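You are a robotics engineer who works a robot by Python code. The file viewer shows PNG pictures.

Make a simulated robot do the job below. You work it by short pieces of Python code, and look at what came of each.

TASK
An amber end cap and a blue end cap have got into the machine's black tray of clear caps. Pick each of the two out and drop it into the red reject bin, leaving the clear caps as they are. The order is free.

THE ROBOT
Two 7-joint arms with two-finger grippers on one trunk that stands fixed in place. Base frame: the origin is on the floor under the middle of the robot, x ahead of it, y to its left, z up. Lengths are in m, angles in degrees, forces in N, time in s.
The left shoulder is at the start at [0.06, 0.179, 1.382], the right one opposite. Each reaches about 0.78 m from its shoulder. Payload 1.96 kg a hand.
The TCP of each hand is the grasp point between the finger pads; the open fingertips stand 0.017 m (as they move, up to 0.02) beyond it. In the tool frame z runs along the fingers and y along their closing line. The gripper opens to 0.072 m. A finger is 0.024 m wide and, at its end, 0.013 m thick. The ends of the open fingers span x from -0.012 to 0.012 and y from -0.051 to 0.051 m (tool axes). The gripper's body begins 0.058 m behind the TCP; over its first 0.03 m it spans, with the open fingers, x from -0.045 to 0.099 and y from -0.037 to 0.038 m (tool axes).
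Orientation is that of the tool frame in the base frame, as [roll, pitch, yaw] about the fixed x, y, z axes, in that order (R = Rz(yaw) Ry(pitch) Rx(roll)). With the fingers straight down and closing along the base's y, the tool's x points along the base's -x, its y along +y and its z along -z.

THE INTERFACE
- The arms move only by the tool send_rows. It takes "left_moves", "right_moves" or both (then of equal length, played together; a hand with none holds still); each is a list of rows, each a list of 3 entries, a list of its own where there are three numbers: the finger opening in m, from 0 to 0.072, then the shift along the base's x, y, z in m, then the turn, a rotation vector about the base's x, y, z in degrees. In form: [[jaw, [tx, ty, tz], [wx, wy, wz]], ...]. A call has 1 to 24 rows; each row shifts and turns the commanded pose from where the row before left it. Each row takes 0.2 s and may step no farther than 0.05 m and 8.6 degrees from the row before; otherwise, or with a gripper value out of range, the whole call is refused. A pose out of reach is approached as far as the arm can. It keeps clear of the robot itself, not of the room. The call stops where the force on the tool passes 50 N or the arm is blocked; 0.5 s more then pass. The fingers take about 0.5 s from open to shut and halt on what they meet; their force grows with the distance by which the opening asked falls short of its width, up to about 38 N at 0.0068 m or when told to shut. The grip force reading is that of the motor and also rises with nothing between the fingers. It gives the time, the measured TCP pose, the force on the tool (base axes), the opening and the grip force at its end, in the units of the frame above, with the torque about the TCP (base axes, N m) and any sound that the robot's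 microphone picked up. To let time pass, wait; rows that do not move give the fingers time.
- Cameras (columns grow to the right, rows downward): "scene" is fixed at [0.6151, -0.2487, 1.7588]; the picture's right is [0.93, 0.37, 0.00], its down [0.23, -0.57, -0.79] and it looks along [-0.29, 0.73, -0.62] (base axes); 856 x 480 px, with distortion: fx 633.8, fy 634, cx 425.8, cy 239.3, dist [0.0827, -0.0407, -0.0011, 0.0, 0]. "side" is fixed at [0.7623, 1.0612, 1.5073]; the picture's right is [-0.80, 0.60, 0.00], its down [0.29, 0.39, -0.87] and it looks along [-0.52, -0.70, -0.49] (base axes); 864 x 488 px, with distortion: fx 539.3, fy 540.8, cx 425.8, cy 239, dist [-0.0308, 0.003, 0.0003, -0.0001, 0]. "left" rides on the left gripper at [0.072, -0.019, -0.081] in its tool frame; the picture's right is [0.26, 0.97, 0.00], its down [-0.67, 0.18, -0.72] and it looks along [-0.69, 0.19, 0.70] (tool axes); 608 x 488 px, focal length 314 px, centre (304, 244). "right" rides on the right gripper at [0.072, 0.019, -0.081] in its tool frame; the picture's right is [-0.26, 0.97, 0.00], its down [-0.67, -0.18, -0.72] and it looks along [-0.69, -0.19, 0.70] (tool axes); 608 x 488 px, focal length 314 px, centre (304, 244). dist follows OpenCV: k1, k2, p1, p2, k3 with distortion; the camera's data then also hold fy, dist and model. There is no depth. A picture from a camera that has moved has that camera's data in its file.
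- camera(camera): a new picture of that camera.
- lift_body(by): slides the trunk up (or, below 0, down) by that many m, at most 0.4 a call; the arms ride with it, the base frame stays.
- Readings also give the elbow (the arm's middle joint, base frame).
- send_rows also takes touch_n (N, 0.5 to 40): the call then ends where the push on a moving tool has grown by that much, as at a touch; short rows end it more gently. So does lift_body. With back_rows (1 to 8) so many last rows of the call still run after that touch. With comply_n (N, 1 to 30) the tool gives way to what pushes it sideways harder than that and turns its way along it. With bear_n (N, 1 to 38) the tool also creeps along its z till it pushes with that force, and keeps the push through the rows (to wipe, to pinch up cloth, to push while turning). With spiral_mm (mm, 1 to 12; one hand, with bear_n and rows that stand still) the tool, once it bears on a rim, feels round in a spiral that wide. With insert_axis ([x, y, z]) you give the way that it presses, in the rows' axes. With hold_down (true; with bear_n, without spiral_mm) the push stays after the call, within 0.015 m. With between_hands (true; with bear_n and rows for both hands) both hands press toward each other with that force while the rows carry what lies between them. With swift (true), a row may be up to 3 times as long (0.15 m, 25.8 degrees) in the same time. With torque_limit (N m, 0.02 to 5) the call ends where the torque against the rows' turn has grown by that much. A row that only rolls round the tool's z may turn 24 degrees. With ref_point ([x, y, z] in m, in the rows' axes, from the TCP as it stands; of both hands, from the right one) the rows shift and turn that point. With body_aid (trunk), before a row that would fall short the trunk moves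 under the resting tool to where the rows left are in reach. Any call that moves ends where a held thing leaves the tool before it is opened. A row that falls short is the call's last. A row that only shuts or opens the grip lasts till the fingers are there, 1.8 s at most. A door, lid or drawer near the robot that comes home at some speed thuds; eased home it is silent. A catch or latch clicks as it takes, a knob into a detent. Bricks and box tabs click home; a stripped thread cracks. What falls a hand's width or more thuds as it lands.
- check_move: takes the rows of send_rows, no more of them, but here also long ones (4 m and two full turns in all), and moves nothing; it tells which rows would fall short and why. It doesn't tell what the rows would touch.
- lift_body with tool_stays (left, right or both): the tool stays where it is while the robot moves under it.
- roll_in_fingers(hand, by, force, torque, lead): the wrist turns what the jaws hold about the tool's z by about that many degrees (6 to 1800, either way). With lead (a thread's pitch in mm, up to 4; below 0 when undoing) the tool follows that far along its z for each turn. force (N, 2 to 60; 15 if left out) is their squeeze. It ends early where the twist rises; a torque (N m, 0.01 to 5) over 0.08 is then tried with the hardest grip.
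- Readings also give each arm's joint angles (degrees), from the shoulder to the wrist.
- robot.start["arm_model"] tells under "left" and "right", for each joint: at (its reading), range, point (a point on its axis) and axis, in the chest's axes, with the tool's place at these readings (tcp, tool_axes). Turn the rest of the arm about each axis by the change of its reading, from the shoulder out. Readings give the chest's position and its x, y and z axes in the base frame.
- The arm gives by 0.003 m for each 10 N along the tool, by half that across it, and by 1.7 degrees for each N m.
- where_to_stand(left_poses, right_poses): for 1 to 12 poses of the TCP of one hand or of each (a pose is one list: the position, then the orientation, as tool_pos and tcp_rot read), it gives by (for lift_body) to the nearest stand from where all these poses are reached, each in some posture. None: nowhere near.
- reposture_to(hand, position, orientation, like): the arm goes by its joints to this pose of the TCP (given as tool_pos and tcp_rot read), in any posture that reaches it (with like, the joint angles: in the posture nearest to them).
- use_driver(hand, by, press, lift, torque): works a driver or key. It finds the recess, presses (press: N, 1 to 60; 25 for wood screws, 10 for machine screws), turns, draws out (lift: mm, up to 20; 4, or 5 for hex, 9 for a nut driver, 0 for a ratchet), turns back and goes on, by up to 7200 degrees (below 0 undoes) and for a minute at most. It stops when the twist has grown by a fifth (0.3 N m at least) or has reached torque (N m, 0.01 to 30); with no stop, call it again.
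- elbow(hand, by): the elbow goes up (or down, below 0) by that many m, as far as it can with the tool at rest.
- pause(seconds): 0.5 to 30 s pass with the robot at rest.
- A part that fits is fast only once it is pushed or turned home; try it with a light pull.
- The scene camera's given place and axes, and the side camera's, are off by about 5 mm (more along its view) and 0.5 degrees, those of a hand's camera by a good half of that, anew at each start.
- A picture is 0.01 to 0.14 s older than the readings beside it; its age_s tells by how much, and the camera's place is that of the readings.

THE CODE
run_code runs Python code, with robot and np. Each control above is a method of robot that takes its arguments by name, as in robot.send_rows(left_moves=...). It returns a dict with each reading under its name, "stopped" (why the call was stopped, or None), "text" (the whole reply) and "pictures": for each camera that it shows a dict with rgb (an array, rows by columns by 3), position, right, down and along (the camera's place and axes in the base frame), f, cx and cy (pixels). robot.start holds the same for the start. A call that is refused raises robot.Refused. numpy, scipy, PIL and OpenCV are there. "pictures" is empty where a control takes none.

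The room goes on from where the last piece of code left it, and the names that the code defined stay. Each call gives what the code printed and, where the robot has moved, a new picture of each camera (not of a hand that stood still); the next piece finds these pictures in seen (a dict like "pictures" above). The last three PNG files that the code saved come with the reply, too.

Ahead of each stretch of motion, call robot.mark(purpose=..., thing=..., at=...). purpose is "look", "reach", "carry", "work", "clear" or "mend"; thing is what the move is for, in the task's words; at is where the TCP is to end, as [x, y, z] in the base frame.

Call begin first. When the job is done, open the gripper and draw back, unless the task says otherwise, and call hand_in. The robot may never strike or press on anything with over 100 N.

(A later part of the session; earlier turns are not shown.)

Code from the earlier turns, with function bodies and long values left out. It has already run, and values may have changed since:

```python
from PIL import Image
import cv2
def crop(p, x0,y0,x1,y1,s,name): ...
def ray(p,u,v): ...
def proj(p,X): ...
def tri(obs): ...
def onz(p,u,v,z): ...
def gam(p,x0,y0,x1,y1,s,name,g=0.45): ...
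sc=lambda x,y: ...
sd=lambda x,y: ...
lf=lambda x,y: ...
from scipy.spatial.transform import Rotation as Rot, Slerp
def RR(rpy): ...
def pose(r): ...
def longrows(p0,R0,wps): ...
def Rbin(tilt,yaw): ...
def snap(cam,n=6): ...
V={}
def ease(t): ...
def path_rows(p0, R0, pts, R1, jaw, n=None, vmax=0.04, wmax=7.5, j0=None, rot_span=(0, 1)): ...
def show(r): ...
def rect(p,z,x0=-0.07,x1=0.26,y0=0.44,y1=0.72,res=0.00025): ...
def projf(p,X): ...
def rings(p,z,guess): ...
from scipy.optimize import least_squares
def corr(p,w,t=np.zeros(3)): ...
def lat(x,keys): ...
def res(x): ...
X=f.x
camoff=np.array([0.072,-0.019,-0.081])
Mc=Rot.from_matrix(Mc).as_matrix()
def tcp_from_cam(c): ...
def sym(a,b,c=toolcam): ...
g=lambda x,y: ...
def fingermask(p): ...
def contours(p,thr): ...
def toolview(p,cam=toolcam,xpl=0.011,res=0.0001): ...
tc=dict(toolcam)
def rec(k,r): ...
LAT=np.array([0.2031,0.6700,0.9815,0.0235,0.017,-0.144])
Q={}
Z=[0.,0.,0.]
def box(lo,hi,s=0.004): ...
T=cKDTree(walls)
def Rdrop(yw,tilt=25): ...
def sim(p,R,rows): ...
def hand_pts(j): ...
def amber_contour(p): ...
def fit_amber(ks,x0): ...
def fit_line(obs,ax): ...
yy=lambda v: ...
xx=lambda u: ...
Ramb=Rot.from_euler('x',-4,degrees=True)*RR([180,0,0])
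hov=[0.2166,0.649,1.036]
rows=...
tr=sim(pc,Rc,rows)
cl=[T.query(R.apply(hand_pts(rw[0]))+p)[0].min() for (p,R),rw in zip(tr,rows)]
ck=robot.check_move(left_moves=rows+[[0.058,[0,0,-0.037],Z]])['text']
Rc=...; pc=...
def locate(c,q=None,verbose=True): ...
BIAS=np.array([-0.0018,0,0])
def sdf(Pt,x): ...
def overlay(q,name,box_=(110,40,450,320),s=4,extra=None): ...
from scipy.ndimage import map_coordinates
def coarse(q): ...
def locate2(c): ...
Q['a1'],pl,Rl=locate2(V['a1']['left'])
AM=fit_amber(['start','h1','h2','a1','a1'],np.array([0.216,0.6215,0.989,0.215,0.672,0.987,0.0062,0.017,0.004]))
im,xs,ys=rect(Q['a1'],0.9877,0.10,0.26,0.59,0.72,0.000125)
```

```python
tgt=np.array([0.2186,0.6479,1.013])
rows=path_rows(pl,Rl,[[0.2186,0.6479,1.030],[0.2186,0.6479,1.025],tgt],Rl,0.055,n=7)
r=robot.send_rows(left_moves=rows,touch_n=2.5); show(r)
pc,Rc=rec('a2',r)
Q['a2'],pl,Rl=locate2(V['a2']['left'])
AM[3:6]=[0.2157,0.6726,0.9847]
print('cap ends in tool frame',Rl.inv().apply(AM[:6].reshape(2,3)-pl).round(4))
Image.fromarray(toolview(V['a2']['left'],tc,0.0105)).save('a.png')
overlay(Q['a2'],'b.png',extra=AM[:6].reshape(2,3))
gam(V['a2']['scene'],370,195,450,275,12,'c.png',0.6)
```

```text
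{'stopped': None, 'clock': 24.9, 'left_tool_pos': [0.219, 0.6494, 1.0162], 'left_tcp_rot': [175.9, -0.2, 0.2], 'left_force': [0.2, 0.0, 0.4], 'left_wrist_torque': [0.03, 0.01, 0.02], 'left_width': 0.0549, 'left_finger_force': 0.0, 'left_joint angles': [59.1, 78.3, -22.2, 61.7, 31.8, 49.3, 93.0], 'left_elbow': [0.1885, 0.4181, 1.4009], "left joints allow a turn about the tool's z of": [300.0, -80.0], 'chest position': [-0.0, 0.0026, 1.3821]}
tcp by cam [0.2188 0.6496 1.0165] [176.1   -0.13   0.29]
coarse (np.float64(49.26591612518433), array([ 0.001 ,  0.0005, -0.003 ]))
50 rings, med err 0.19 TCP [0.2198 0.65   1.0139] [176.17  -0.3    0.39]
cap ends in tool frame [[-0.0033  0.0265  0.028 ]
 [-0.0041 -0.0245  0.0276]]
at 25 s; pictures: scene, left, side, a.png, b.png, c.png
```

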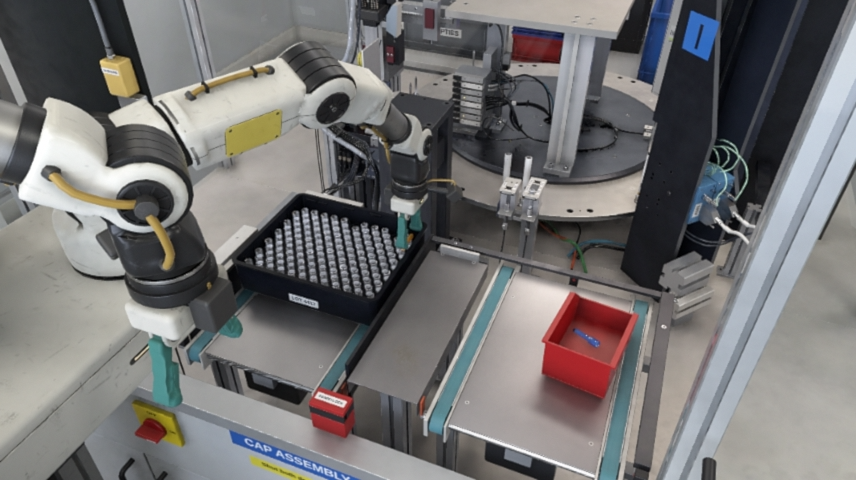

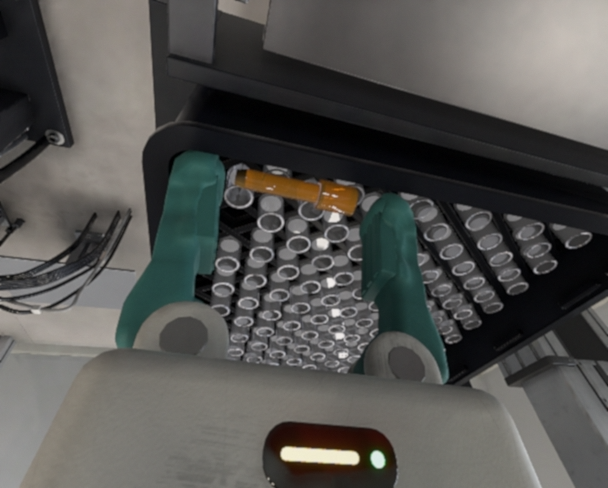

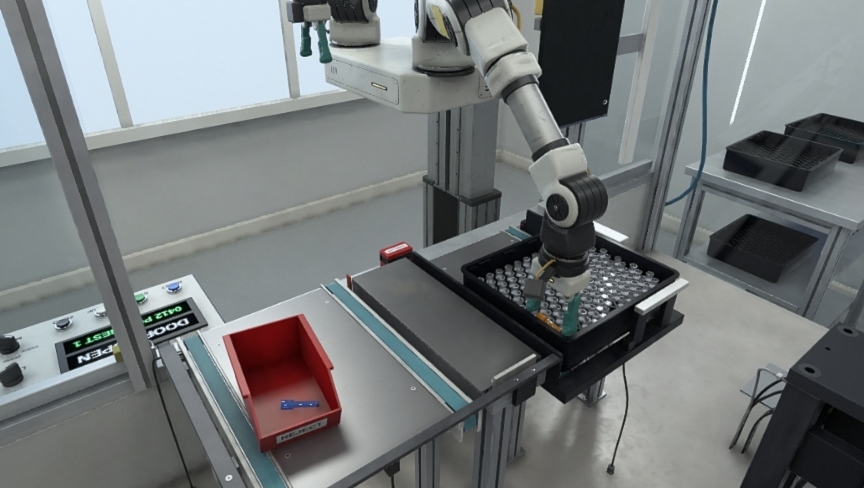

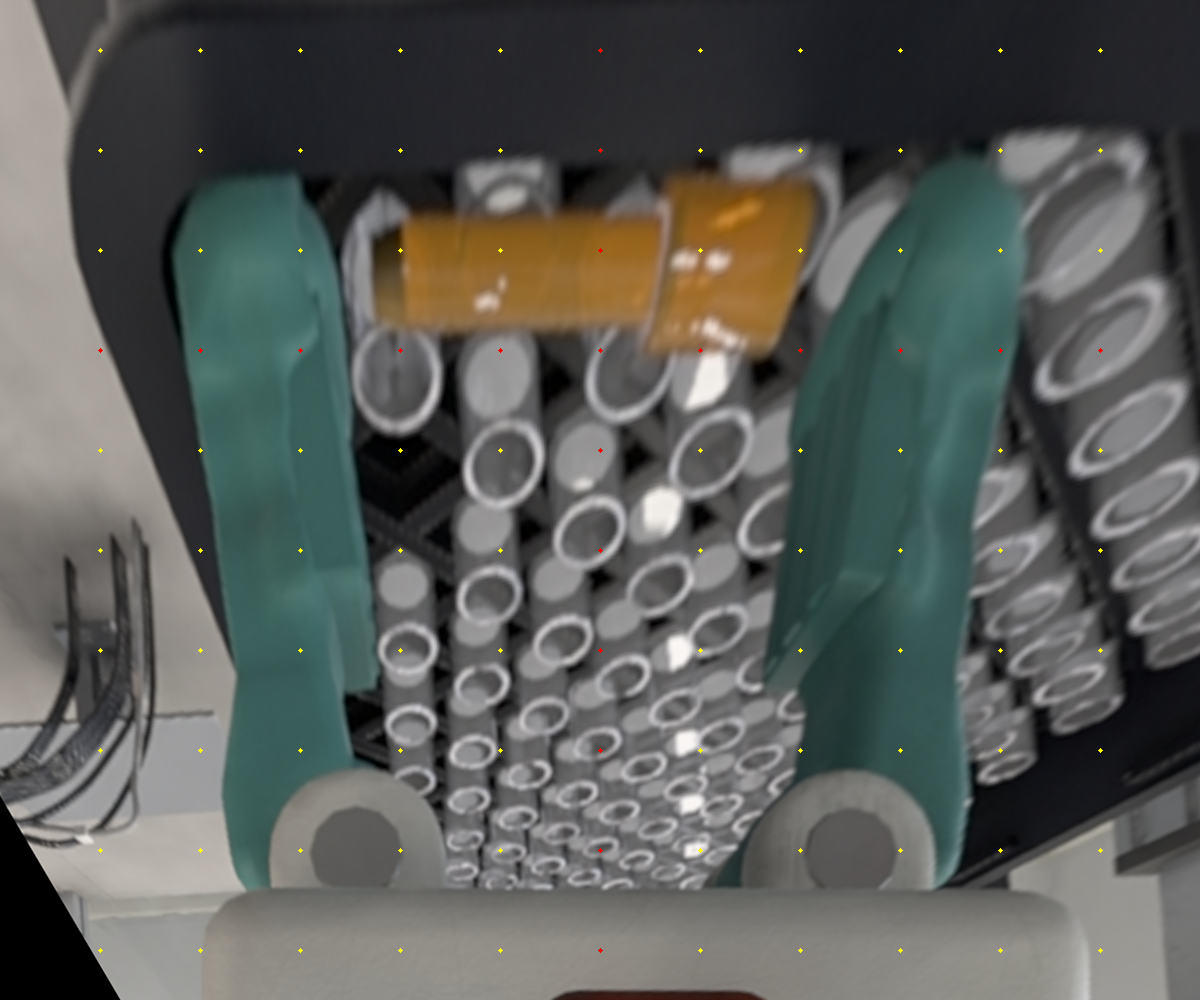

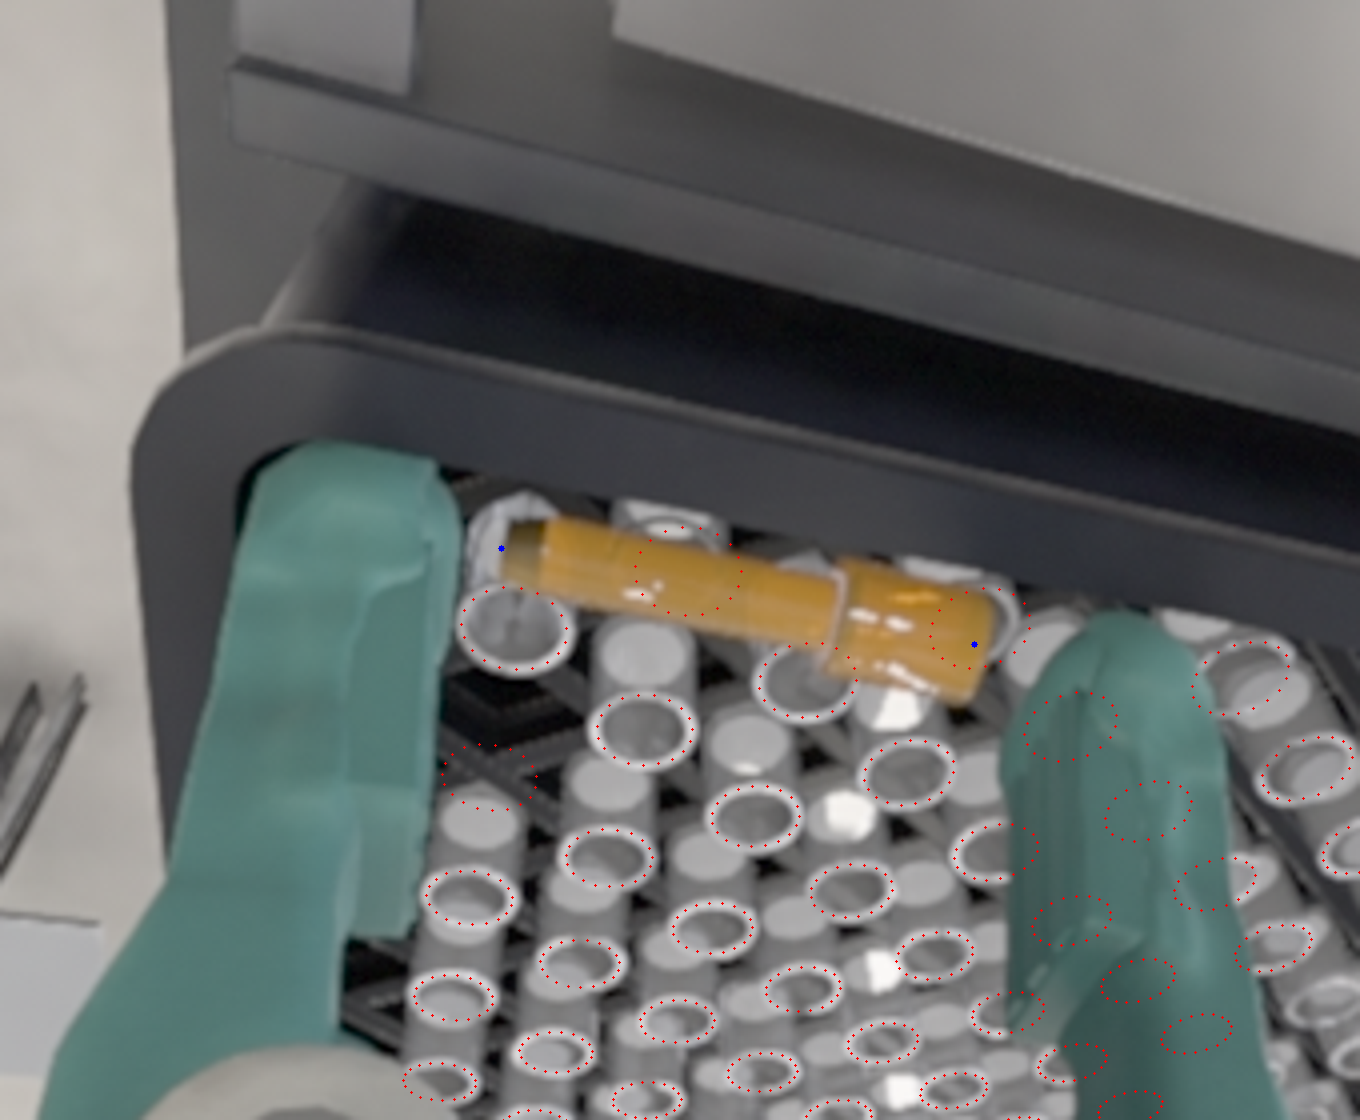

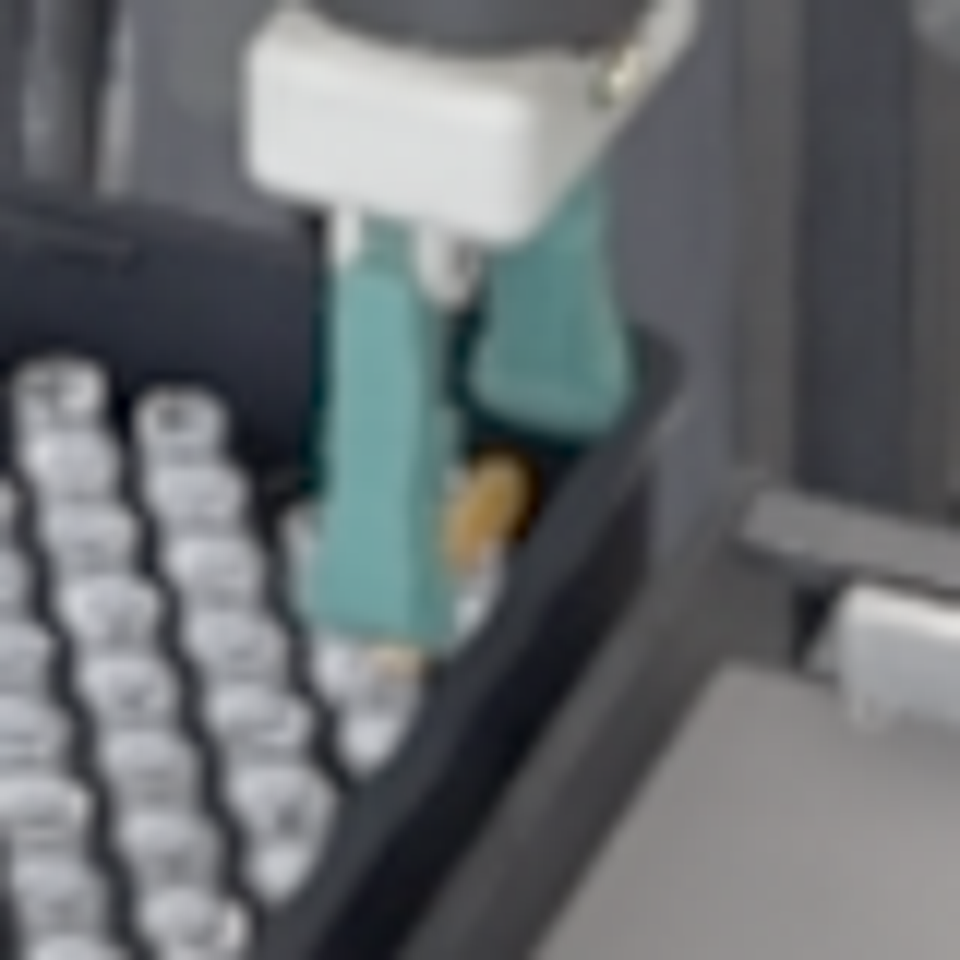

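```python
rows=[[0.055,[-0.0005,-0.001,-0.001],Z],[0.055,[-0.0004,-0.0007,-0.0015],Z],[0.055,[0,-0.0001,-0.0025],Z],[0.055,[0,0,-0.0025],Z],[0.055,[0,0,-0.002],Z],[0.055,[0,0,-0.0015],Z],[0.055,[0,0,-0.001],Z],[0.055,[0,0,-0.0007],Z]]
r=robot.send_rows(left_moves=rows,touch_n=2.5); print(r['text'])
pc,Rc=rec('a3',r)
Q['a3'],pl,Rl=locate2(V['a3']['left'])
print('cap ends in tool frame',Rl.inv().apply(AM[:6].reshape(2,3)-pl).round(4))
Image.fromarray(toolview(V['a3']['left'],tc,-0.003)).save('a.png')
overlay(Q['a3'],'b.png',extra=AM[:6].reshape(2,3))
gam(V['a3']['side'],515,275,595,355,12,'c.png',0.6)
```

```text
clock: 26.9
left_tool_pos: [0.2179, 0.6477, 1.004]
left_tcp_rot: [175.9, -0.2, 0.2]
left_force: [0.0, 0.0, 0.0]
left_wrist_torque: [-0.02, 0.01, -0.02]
left_width: 0.0549
left_finger_force: 0.0
left_joint angles: [59.5, 80.2, -21.9, 60.5, 32.0, 48.4, 93.0]
left_elbow: [0.188, 0.4196, 1.3962]
right_tool_pos: [0.2761, 0.0446, 1.3137]
right_tcp_rot: [179.9, 0.1, -179.9]
right_force: [0.4, -0.6, 0.7]
right_wrist_torque: [-0.03, 0.0, -0.03]
right_width: 0.072
right_finger_force: 0.1
right_joint angles: [-39.0, -1.2, 6.7, 125.8, 0.2, 55.2, 45.6]
right_elbow: [0.0792, -0.1573, 1.6518]
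left joints allow a turn about the tool's z of: [300.0, -80.0]
trunk travel left (down, up): [-0.927, 0.063]
chest position: [0.0001, 0.0026, 1.3821]
chest axes: [[1.0, 0.0, -0.0008], [0.0, 1.0, -0.002], [0.0008, 0.002, 1.0]]
tcp by cam [0.2169 0.6476 1.0029] [176.06  -0.14   0.24]
coarse (np.float64(49.54281119292403), array([ 0.001, -0.   , -0.003]))
37 rings, med err 0.23 TCP [0.2188 0.6481 1.0008] [176.19  -0.21   0.32]
cap ends in tool frame [[-0.0022  0.0254  0.0149]
 [-0.0031 -0.0256  0.0144]]
at 27 s; pictures: scene, left, side, a.png, b.png, c.png
```

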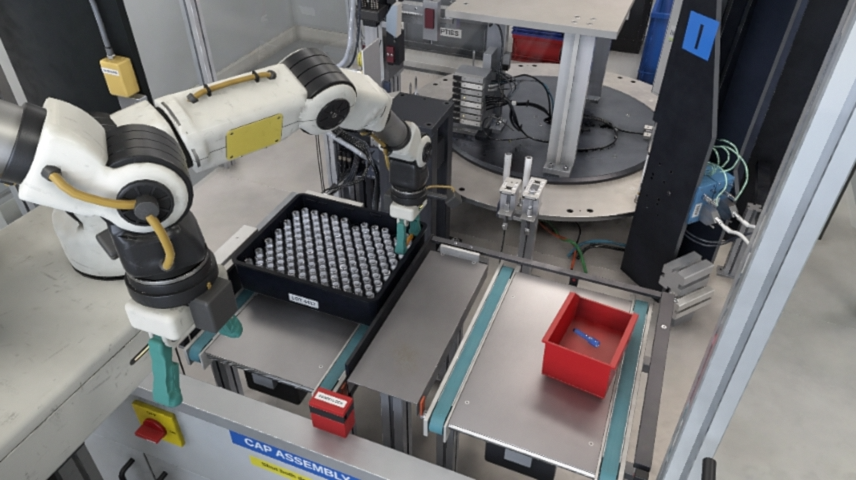

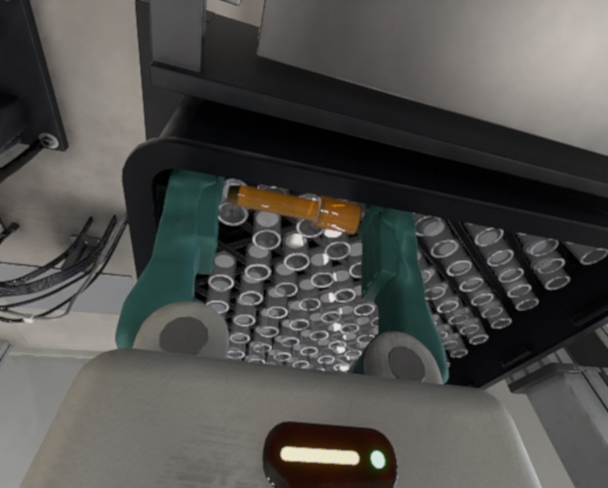

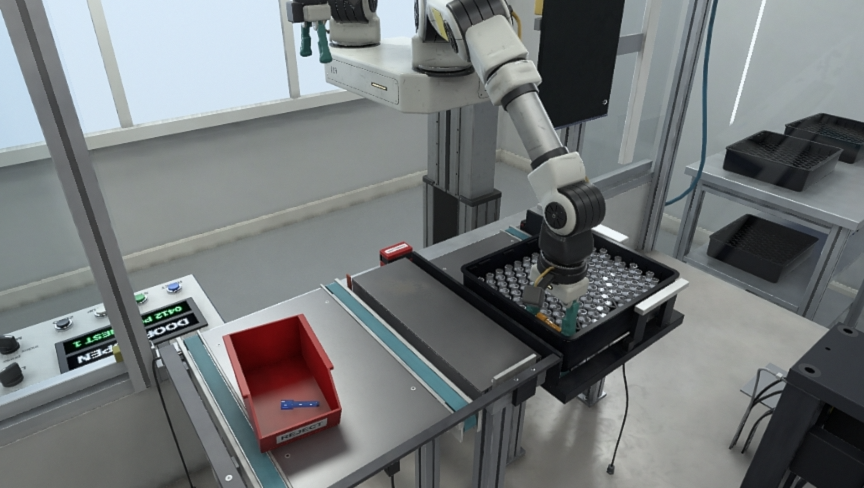

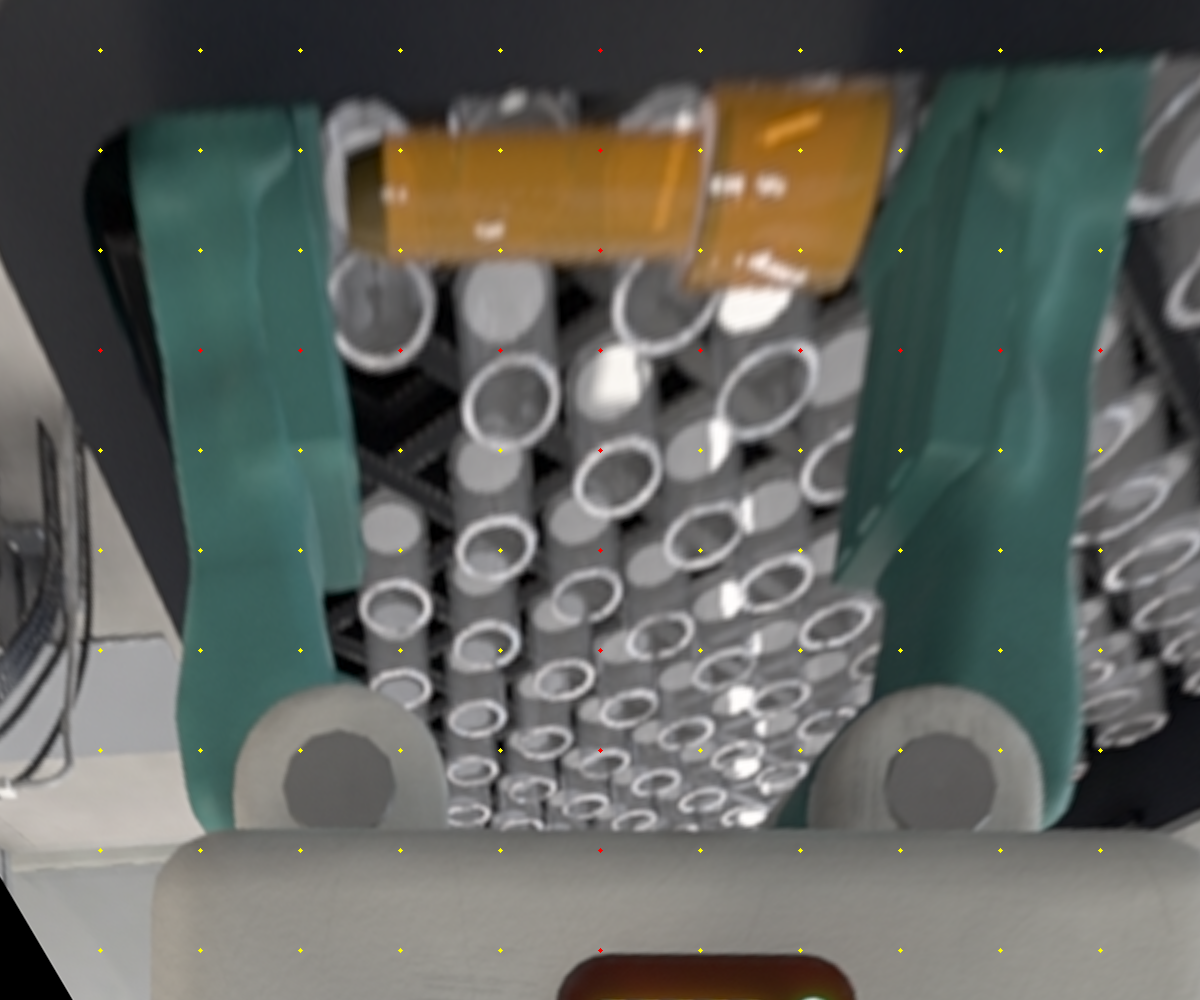

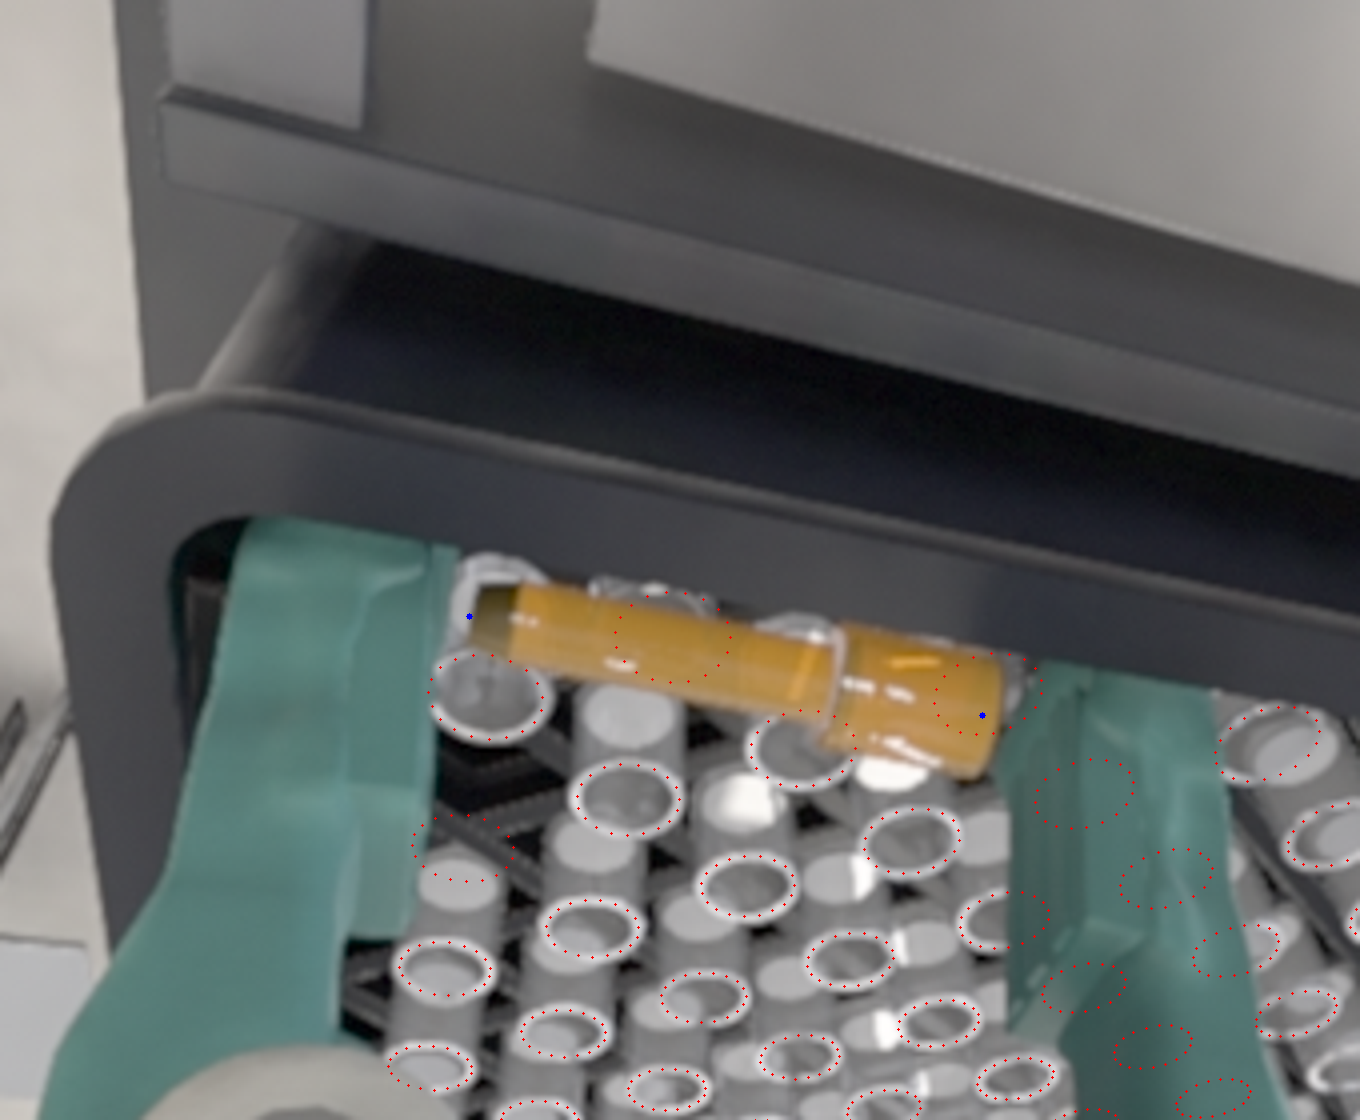

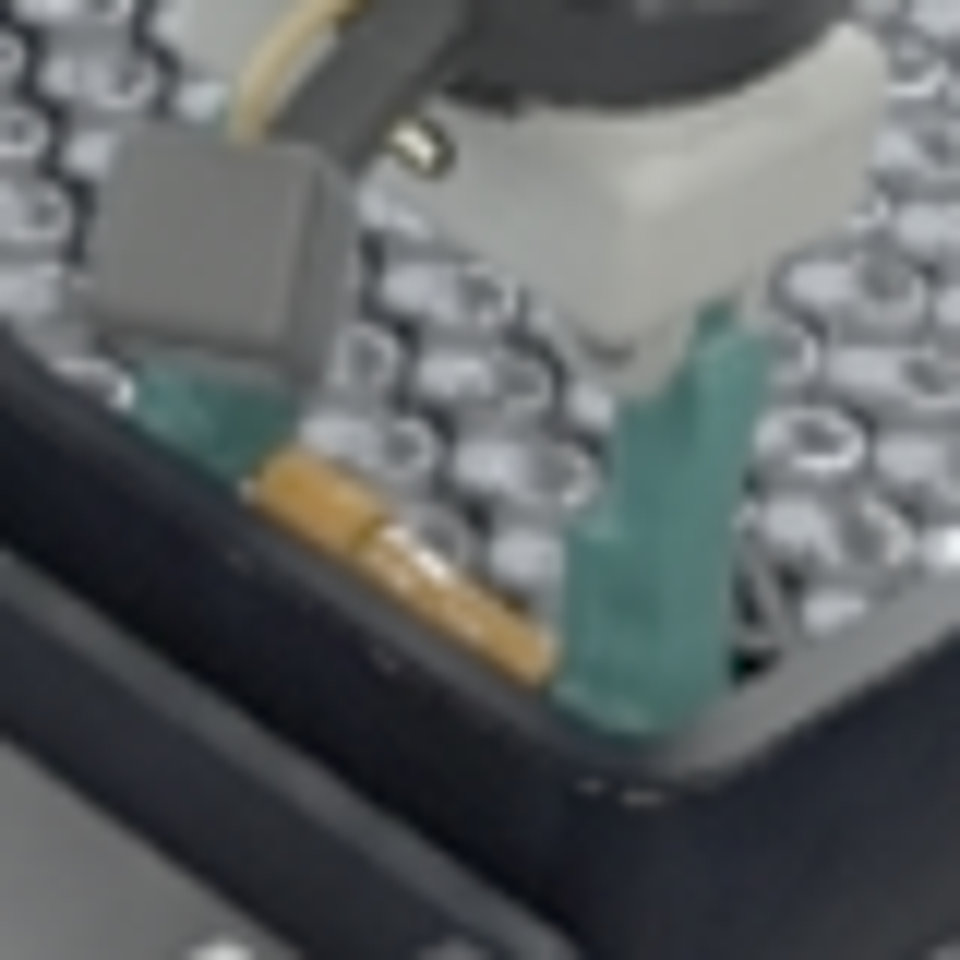

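```python
r=robot.send_rows(left_moves=[[0.051,Z,Z],[0.047,Z,Z],[0.047,Z,Z]]); show(r)
pc,Rc=rec('a4',r)
Q['a4'],pl,Rl=locate2(V['a4']['left'])
Image.fromarray(toolview(V['a4']['left'],tc,-0.003)).save('a.png')
overlay(Q['a4'],'b.png',extra=AM[:6].reshape(2,3))
gam(V['a4']['side'],515,275,595,355,12,'c.png',0.6)
```

```text
{'stopped': None, 'clock': 28.3, 'left_tool_pos': [0.2175, 0.648, 1.0042], 'left_tcp_rot': [175.8, -0.1, 0.2], 'left_force': [0.3, -0.3, 0.7], 'left_mean force': [0.23, -0.11, 0.12], 'left_wrist_torque': [0.03, 0.0, -0.03], 'left_width': 0.0499, 'left_finger_force': 11.1, 'left_joint angles': [59.5, 80.3, -22.0, 60.2, 31.9, 48.7, 93.1], 'left_elbow': [0.1861, 0.4194, 1.3969], "left joints allow a turn about the tool's z of": [300.0, -80.0], 'chest position': [-0.0, 0.0027, 1.3821]}
tcp by cam [0.217  0.6484 1.0022] [175.86  -0.07   0.29]
coarse (np.float64(51.499087152131644), array([ 0.0005, -0.0005, -0.002 ]))
39 rings, med err 0.16 TCP [0.2184 0.6484 1.001 ] [176.03  -0.07   0.36]
at 28 s; pictures: scene, left, side, a.png, b.png, c.png
```

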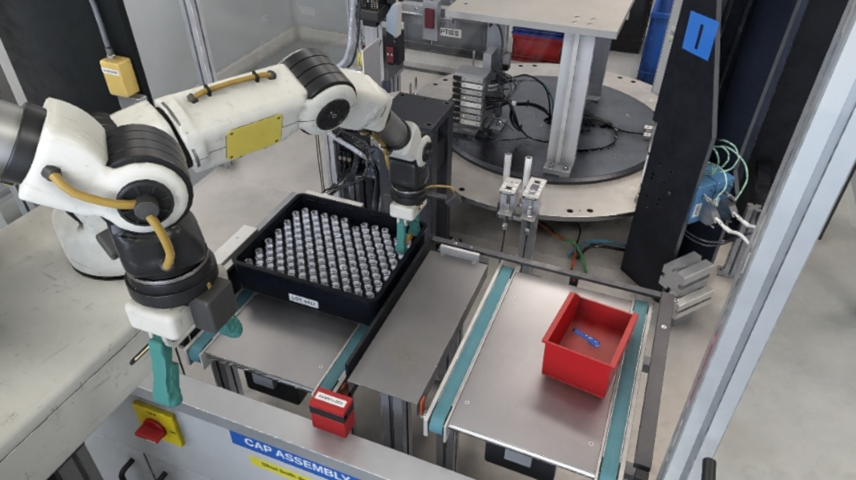

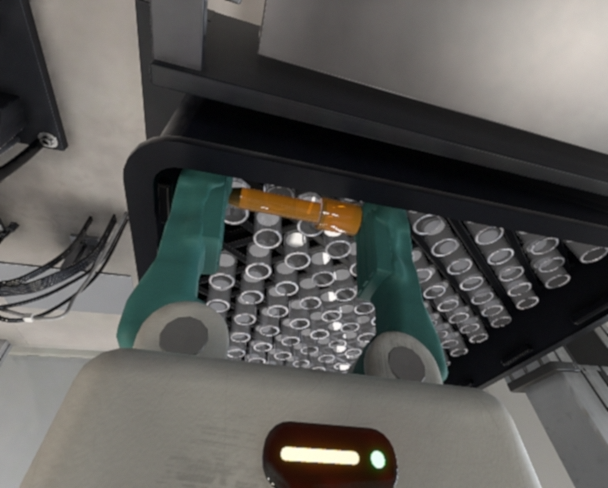

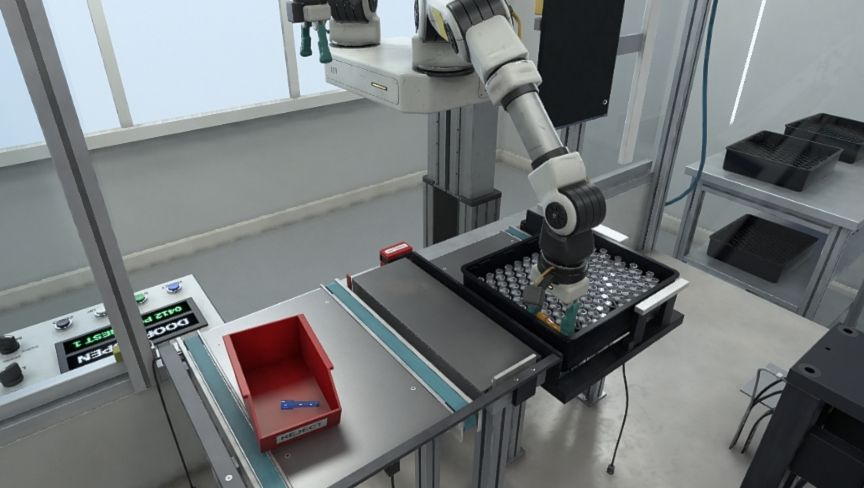

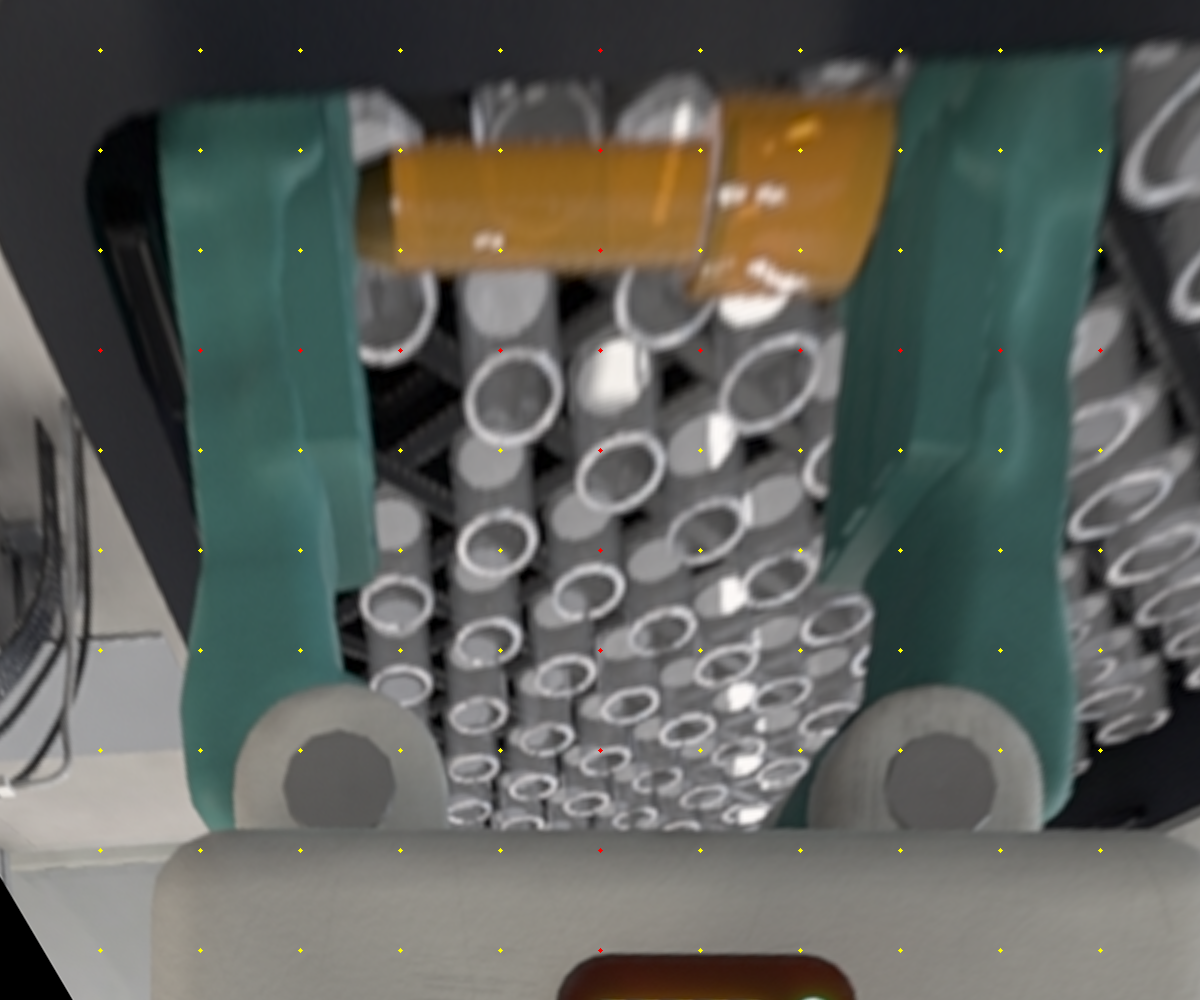

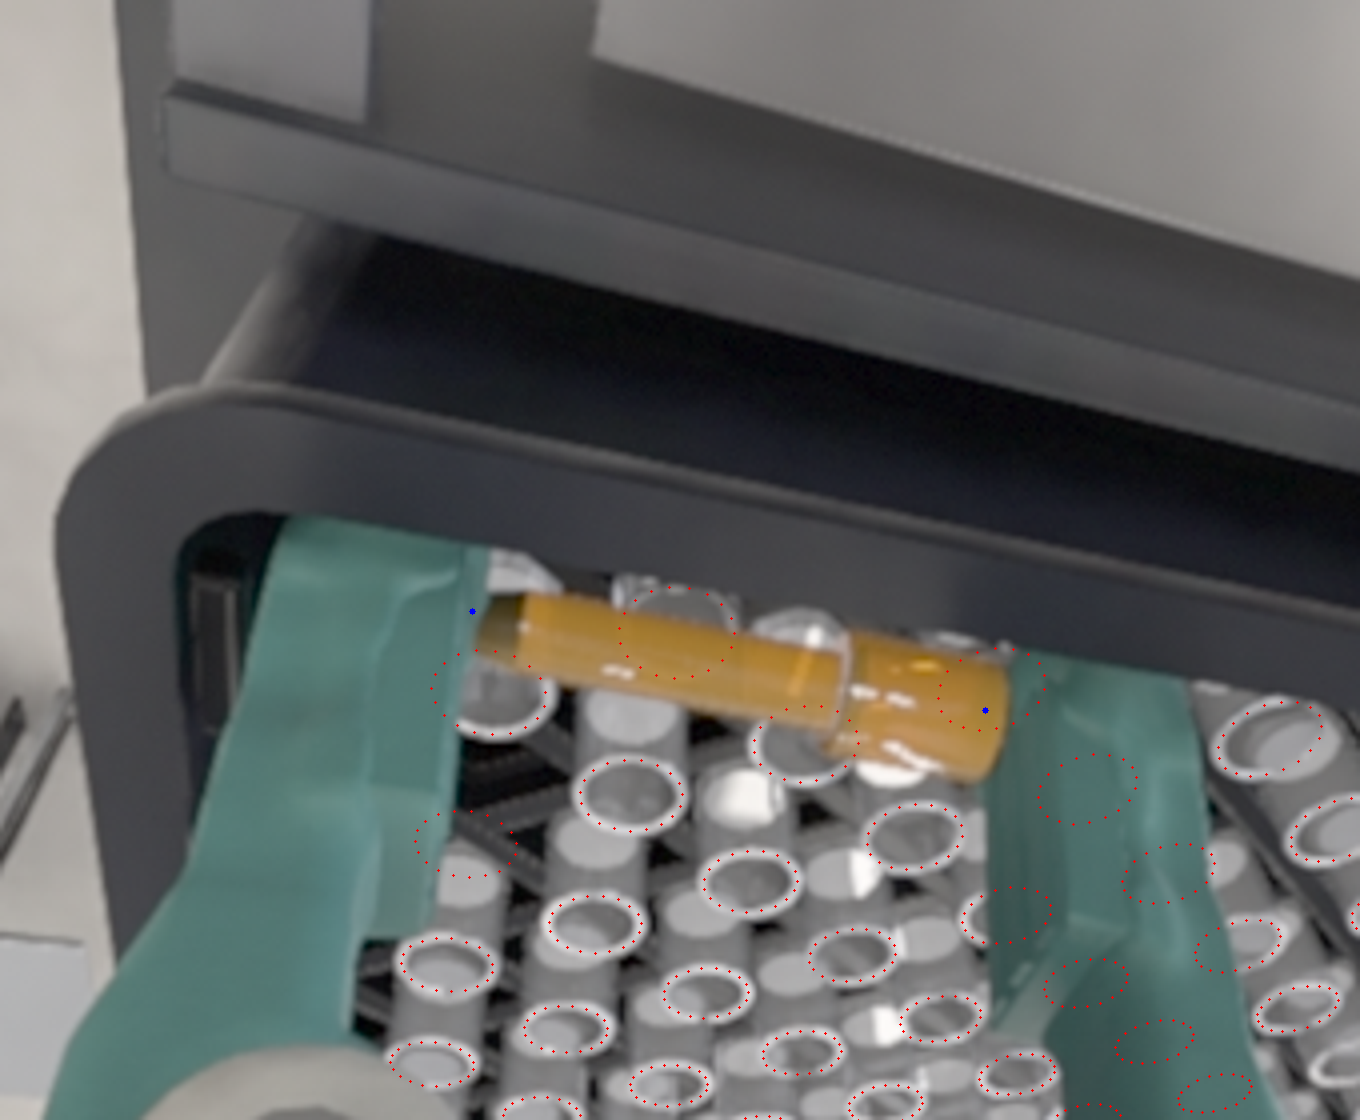

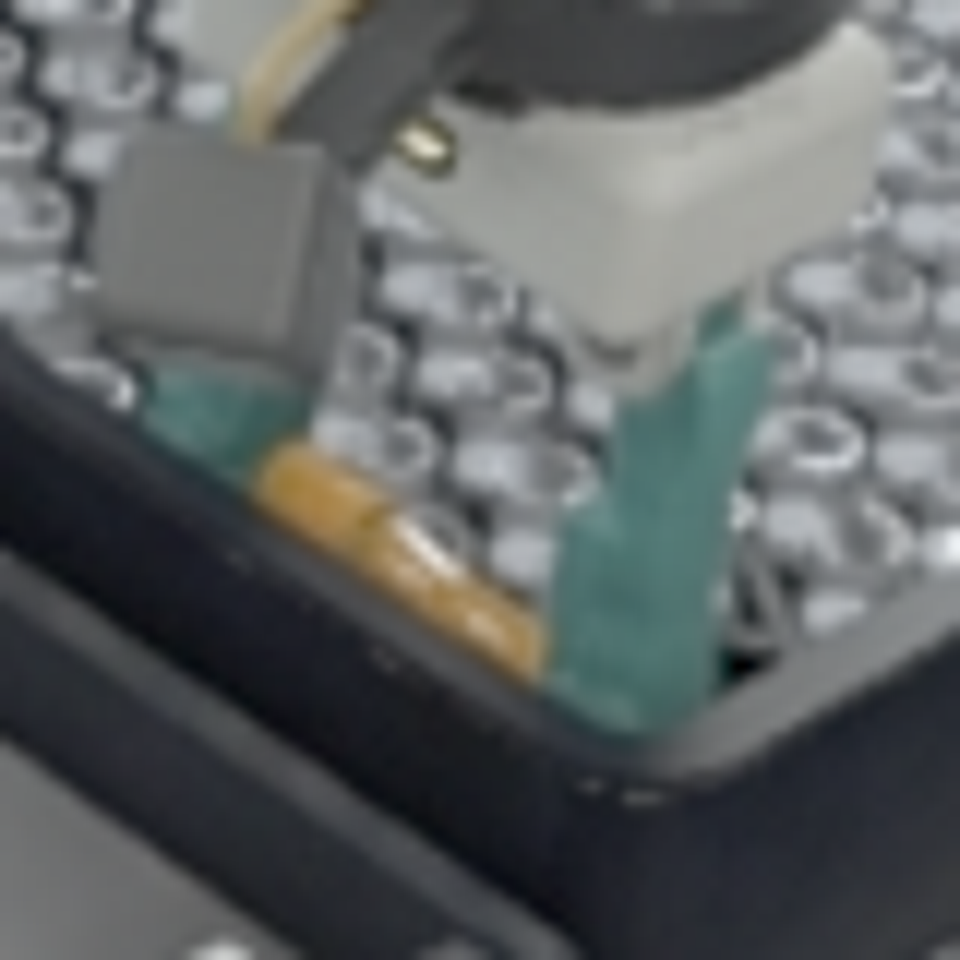

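```python
end=[0.592,0.512,1.032]
robot.mark(purpose='carry',thing='amber end cap',at=end)
rows=[[0.047,[0,0,0.002],Z],[0.047,[0,0,0.004],Z],[0.047,[-0.001,0,0.008],Z],[0.047,[-0.001,0,0.012],Z],[0.047,[0,0,0.011],Z],[0.047,[0,0,0.006],Z]]
r=robot.send_rows(left_moves=rows); show(r)
pc,Rc=rec('a5',r)
Image.fromarray(toolview(V['a5']['left'],tc,-0.003)).save('a.png')
rows=path_rows(pc,Rc,[[pc[0],pc[1],1.10],[0.36,0.59,1.11],[0.575,0.505,1.15],[0.586,0.507,1.11],end],Rdrop(82),0.047,n=22,rot_span=(0.05,0.88))
tr=sim(pc,Rc,rows)
cl=[T.query(R.apply(hand_pts(0.05))+p)[0].min() for p,R in tr]
print(np.round(cl[-10:],3), T.query(tr[-1][1].apply(hand_pts(0.072))+tr[-1][0])[0].min())
print(robot.check_move(left_moves=rows)['text'])
```

```text
{'stopped': None, 'clock': 29.9, 'left_tool_pos': [0.2172, 0.6461, 1.0461], 'left_tcp_rot': [175.9, -0.1, 0.2], 'left_force': [0.0, -0.4, -0.2], 'left_wrist_torque': [-0.03, -0.01, -0.01], 'left_width': 0.0499, 'left_finger_force': 10.3, 'left_joint angles': [58.2, 72.9, -22.9, 66.8, 31.3, 50.0, 92.2], 'left_elbow': [0.1882, 0.4145, 1.4294], "left joints allow a turn about the tool's z of": [300.0, -80.0], 'chest position': [-0.0, 0.0025, 1.3821]}
tcp by cam [0.2156 0.648  1.0452] [176.04  -0.06   0.31]
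[0.079 0.063 0.051 0.041 0.035 0.035 0.033 0.031 0.029 0.028] 0.02282212804170129
every row is in reach
at 30 s; pictures: scene, left, side, a.png
```

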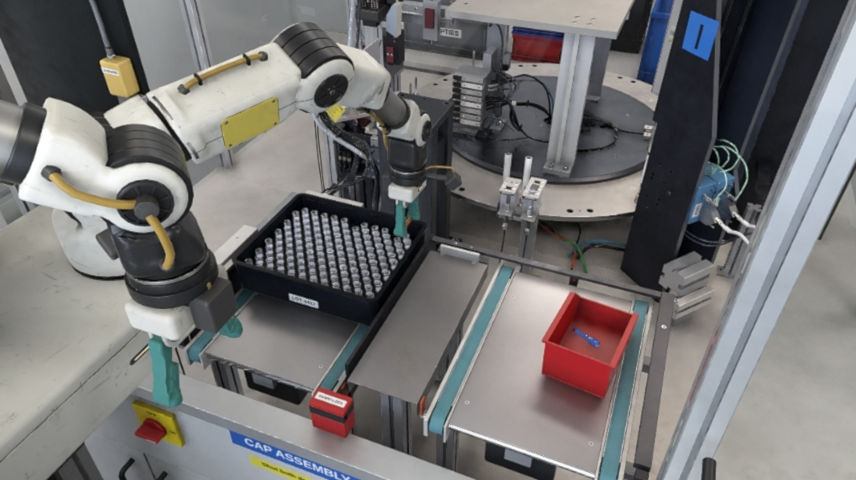

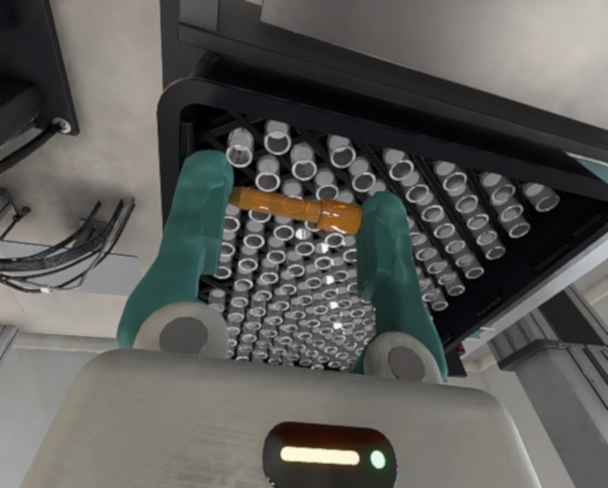

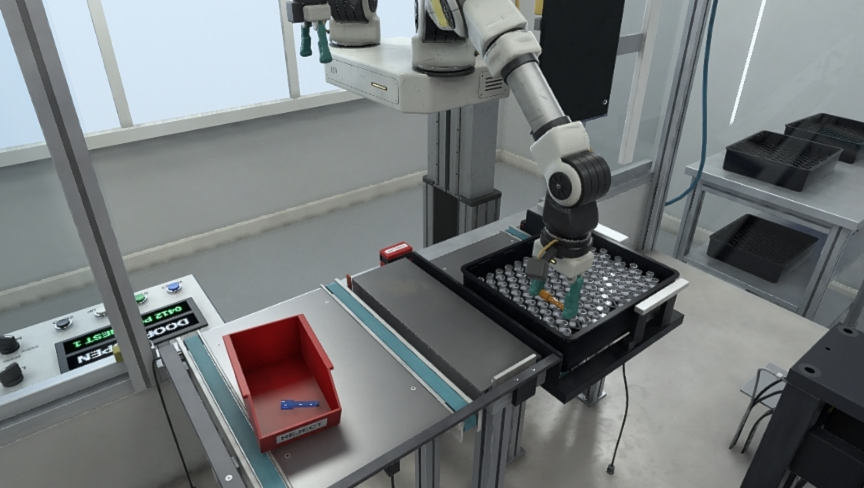

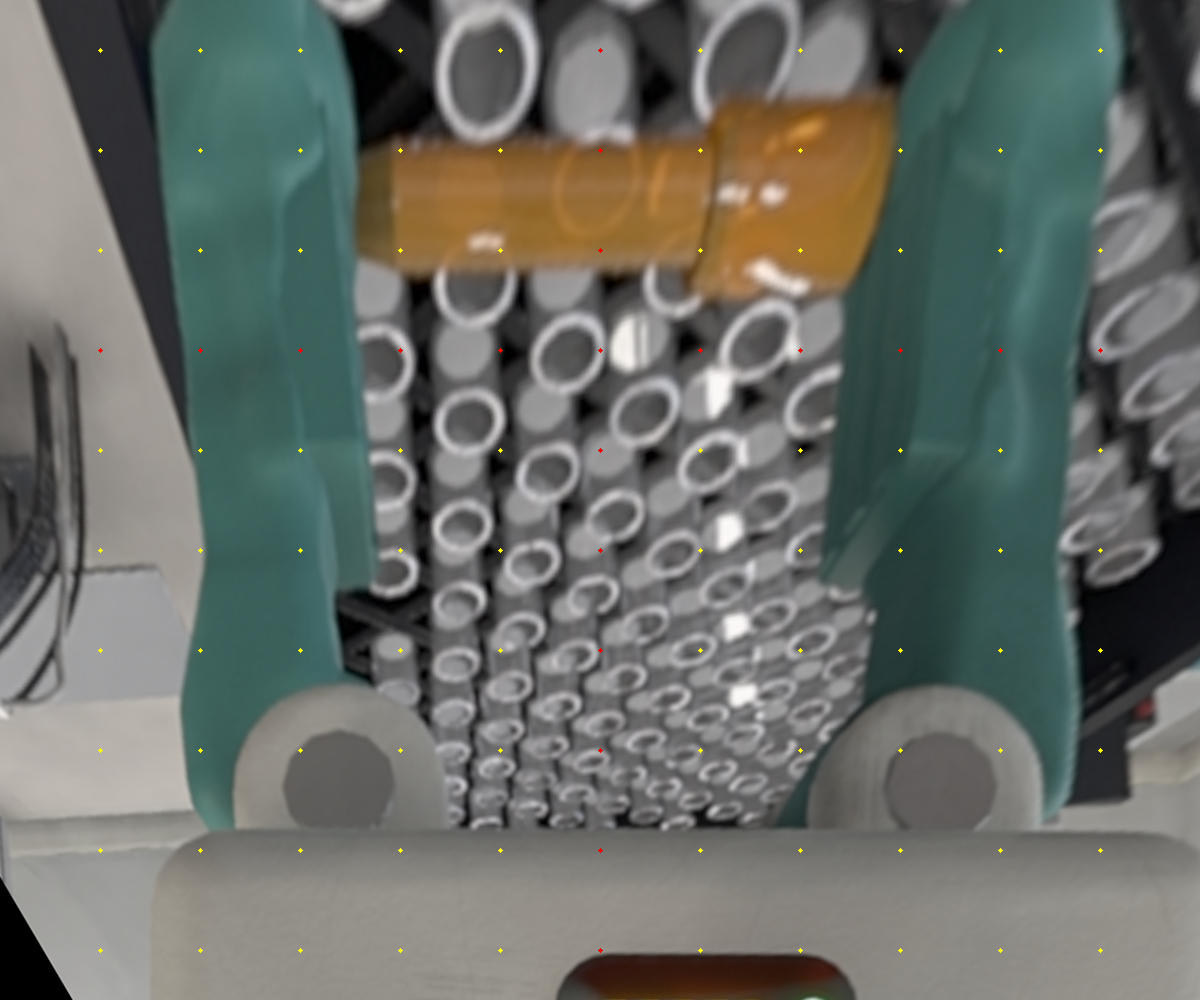

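```python
end=[0.592,0.508,1.022]
rows=path_rows(pc,Rc,[[pc[0],pc[1],1.09],[0.36,0.59,1.10],[0.575,0.505,1.14],[0.586,0.506,1.10],end],Rdrop(82),0.047,n=21,rot_span=(0.05,0.88))
tr=sim(pc,Rc,rows)
cl=[T.query(R.apply(hand_pts(0.05))+p)[0].min() for p,R in tr]
co=T.query(tr[-1][1].apply(hand_pts(0.072))+tr[-1][0])[0].min()
ck=robot.check_move(left_moves=rows)['text']; print(np.round(cl[-10:],3),co,ck)
if min(cl)>0.015 and co>0.014 and 'every row' in ck:
    robot.mark(purpose='carry',thing='amber end cap',at=end)
    r=robot.send_rows(left_moves=rows); show(r)
    pc,Rc=rec('b3',r)
    gam(V['b3']['side'],190,220,400,460,5,'a.png',0.8)
```

```text
[0.079 0.058 0.045 0.033 0.028 0.031 0.028 0.026 0.022 0.019] 0.018752023138266845 every row is in reach
{'stopped': None, 'clock': 34.6, 'left_tool_pos': [0.594, 0.5076, 1.0234], 'left_tcp_rot': [-162.9, -18.6, -11.0], 'left_force': [0.7, 0.3, 0.5], 'left_wrist_torque': [0.03, -0.01, -0.01], 'left_width': 0.0499, 'left_finger_force': 11.0, 'left_joint angles': [23.1, 91.1, -24.3, 36.6, 35.8, 31.2, 127.0], 'left_elbow': [0.3023, 0.296, 1.344], "left joints allow a turn about the tool's z of": [330.0, -50.0], 'chest position': [0.0021, 0.001, 1.3818]}
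tcp by cam [0.5924 0.5095 1.0226] [-162.9   -18.65  -11.09]
at 35 s; pictures: scene, left, side, a.png
```

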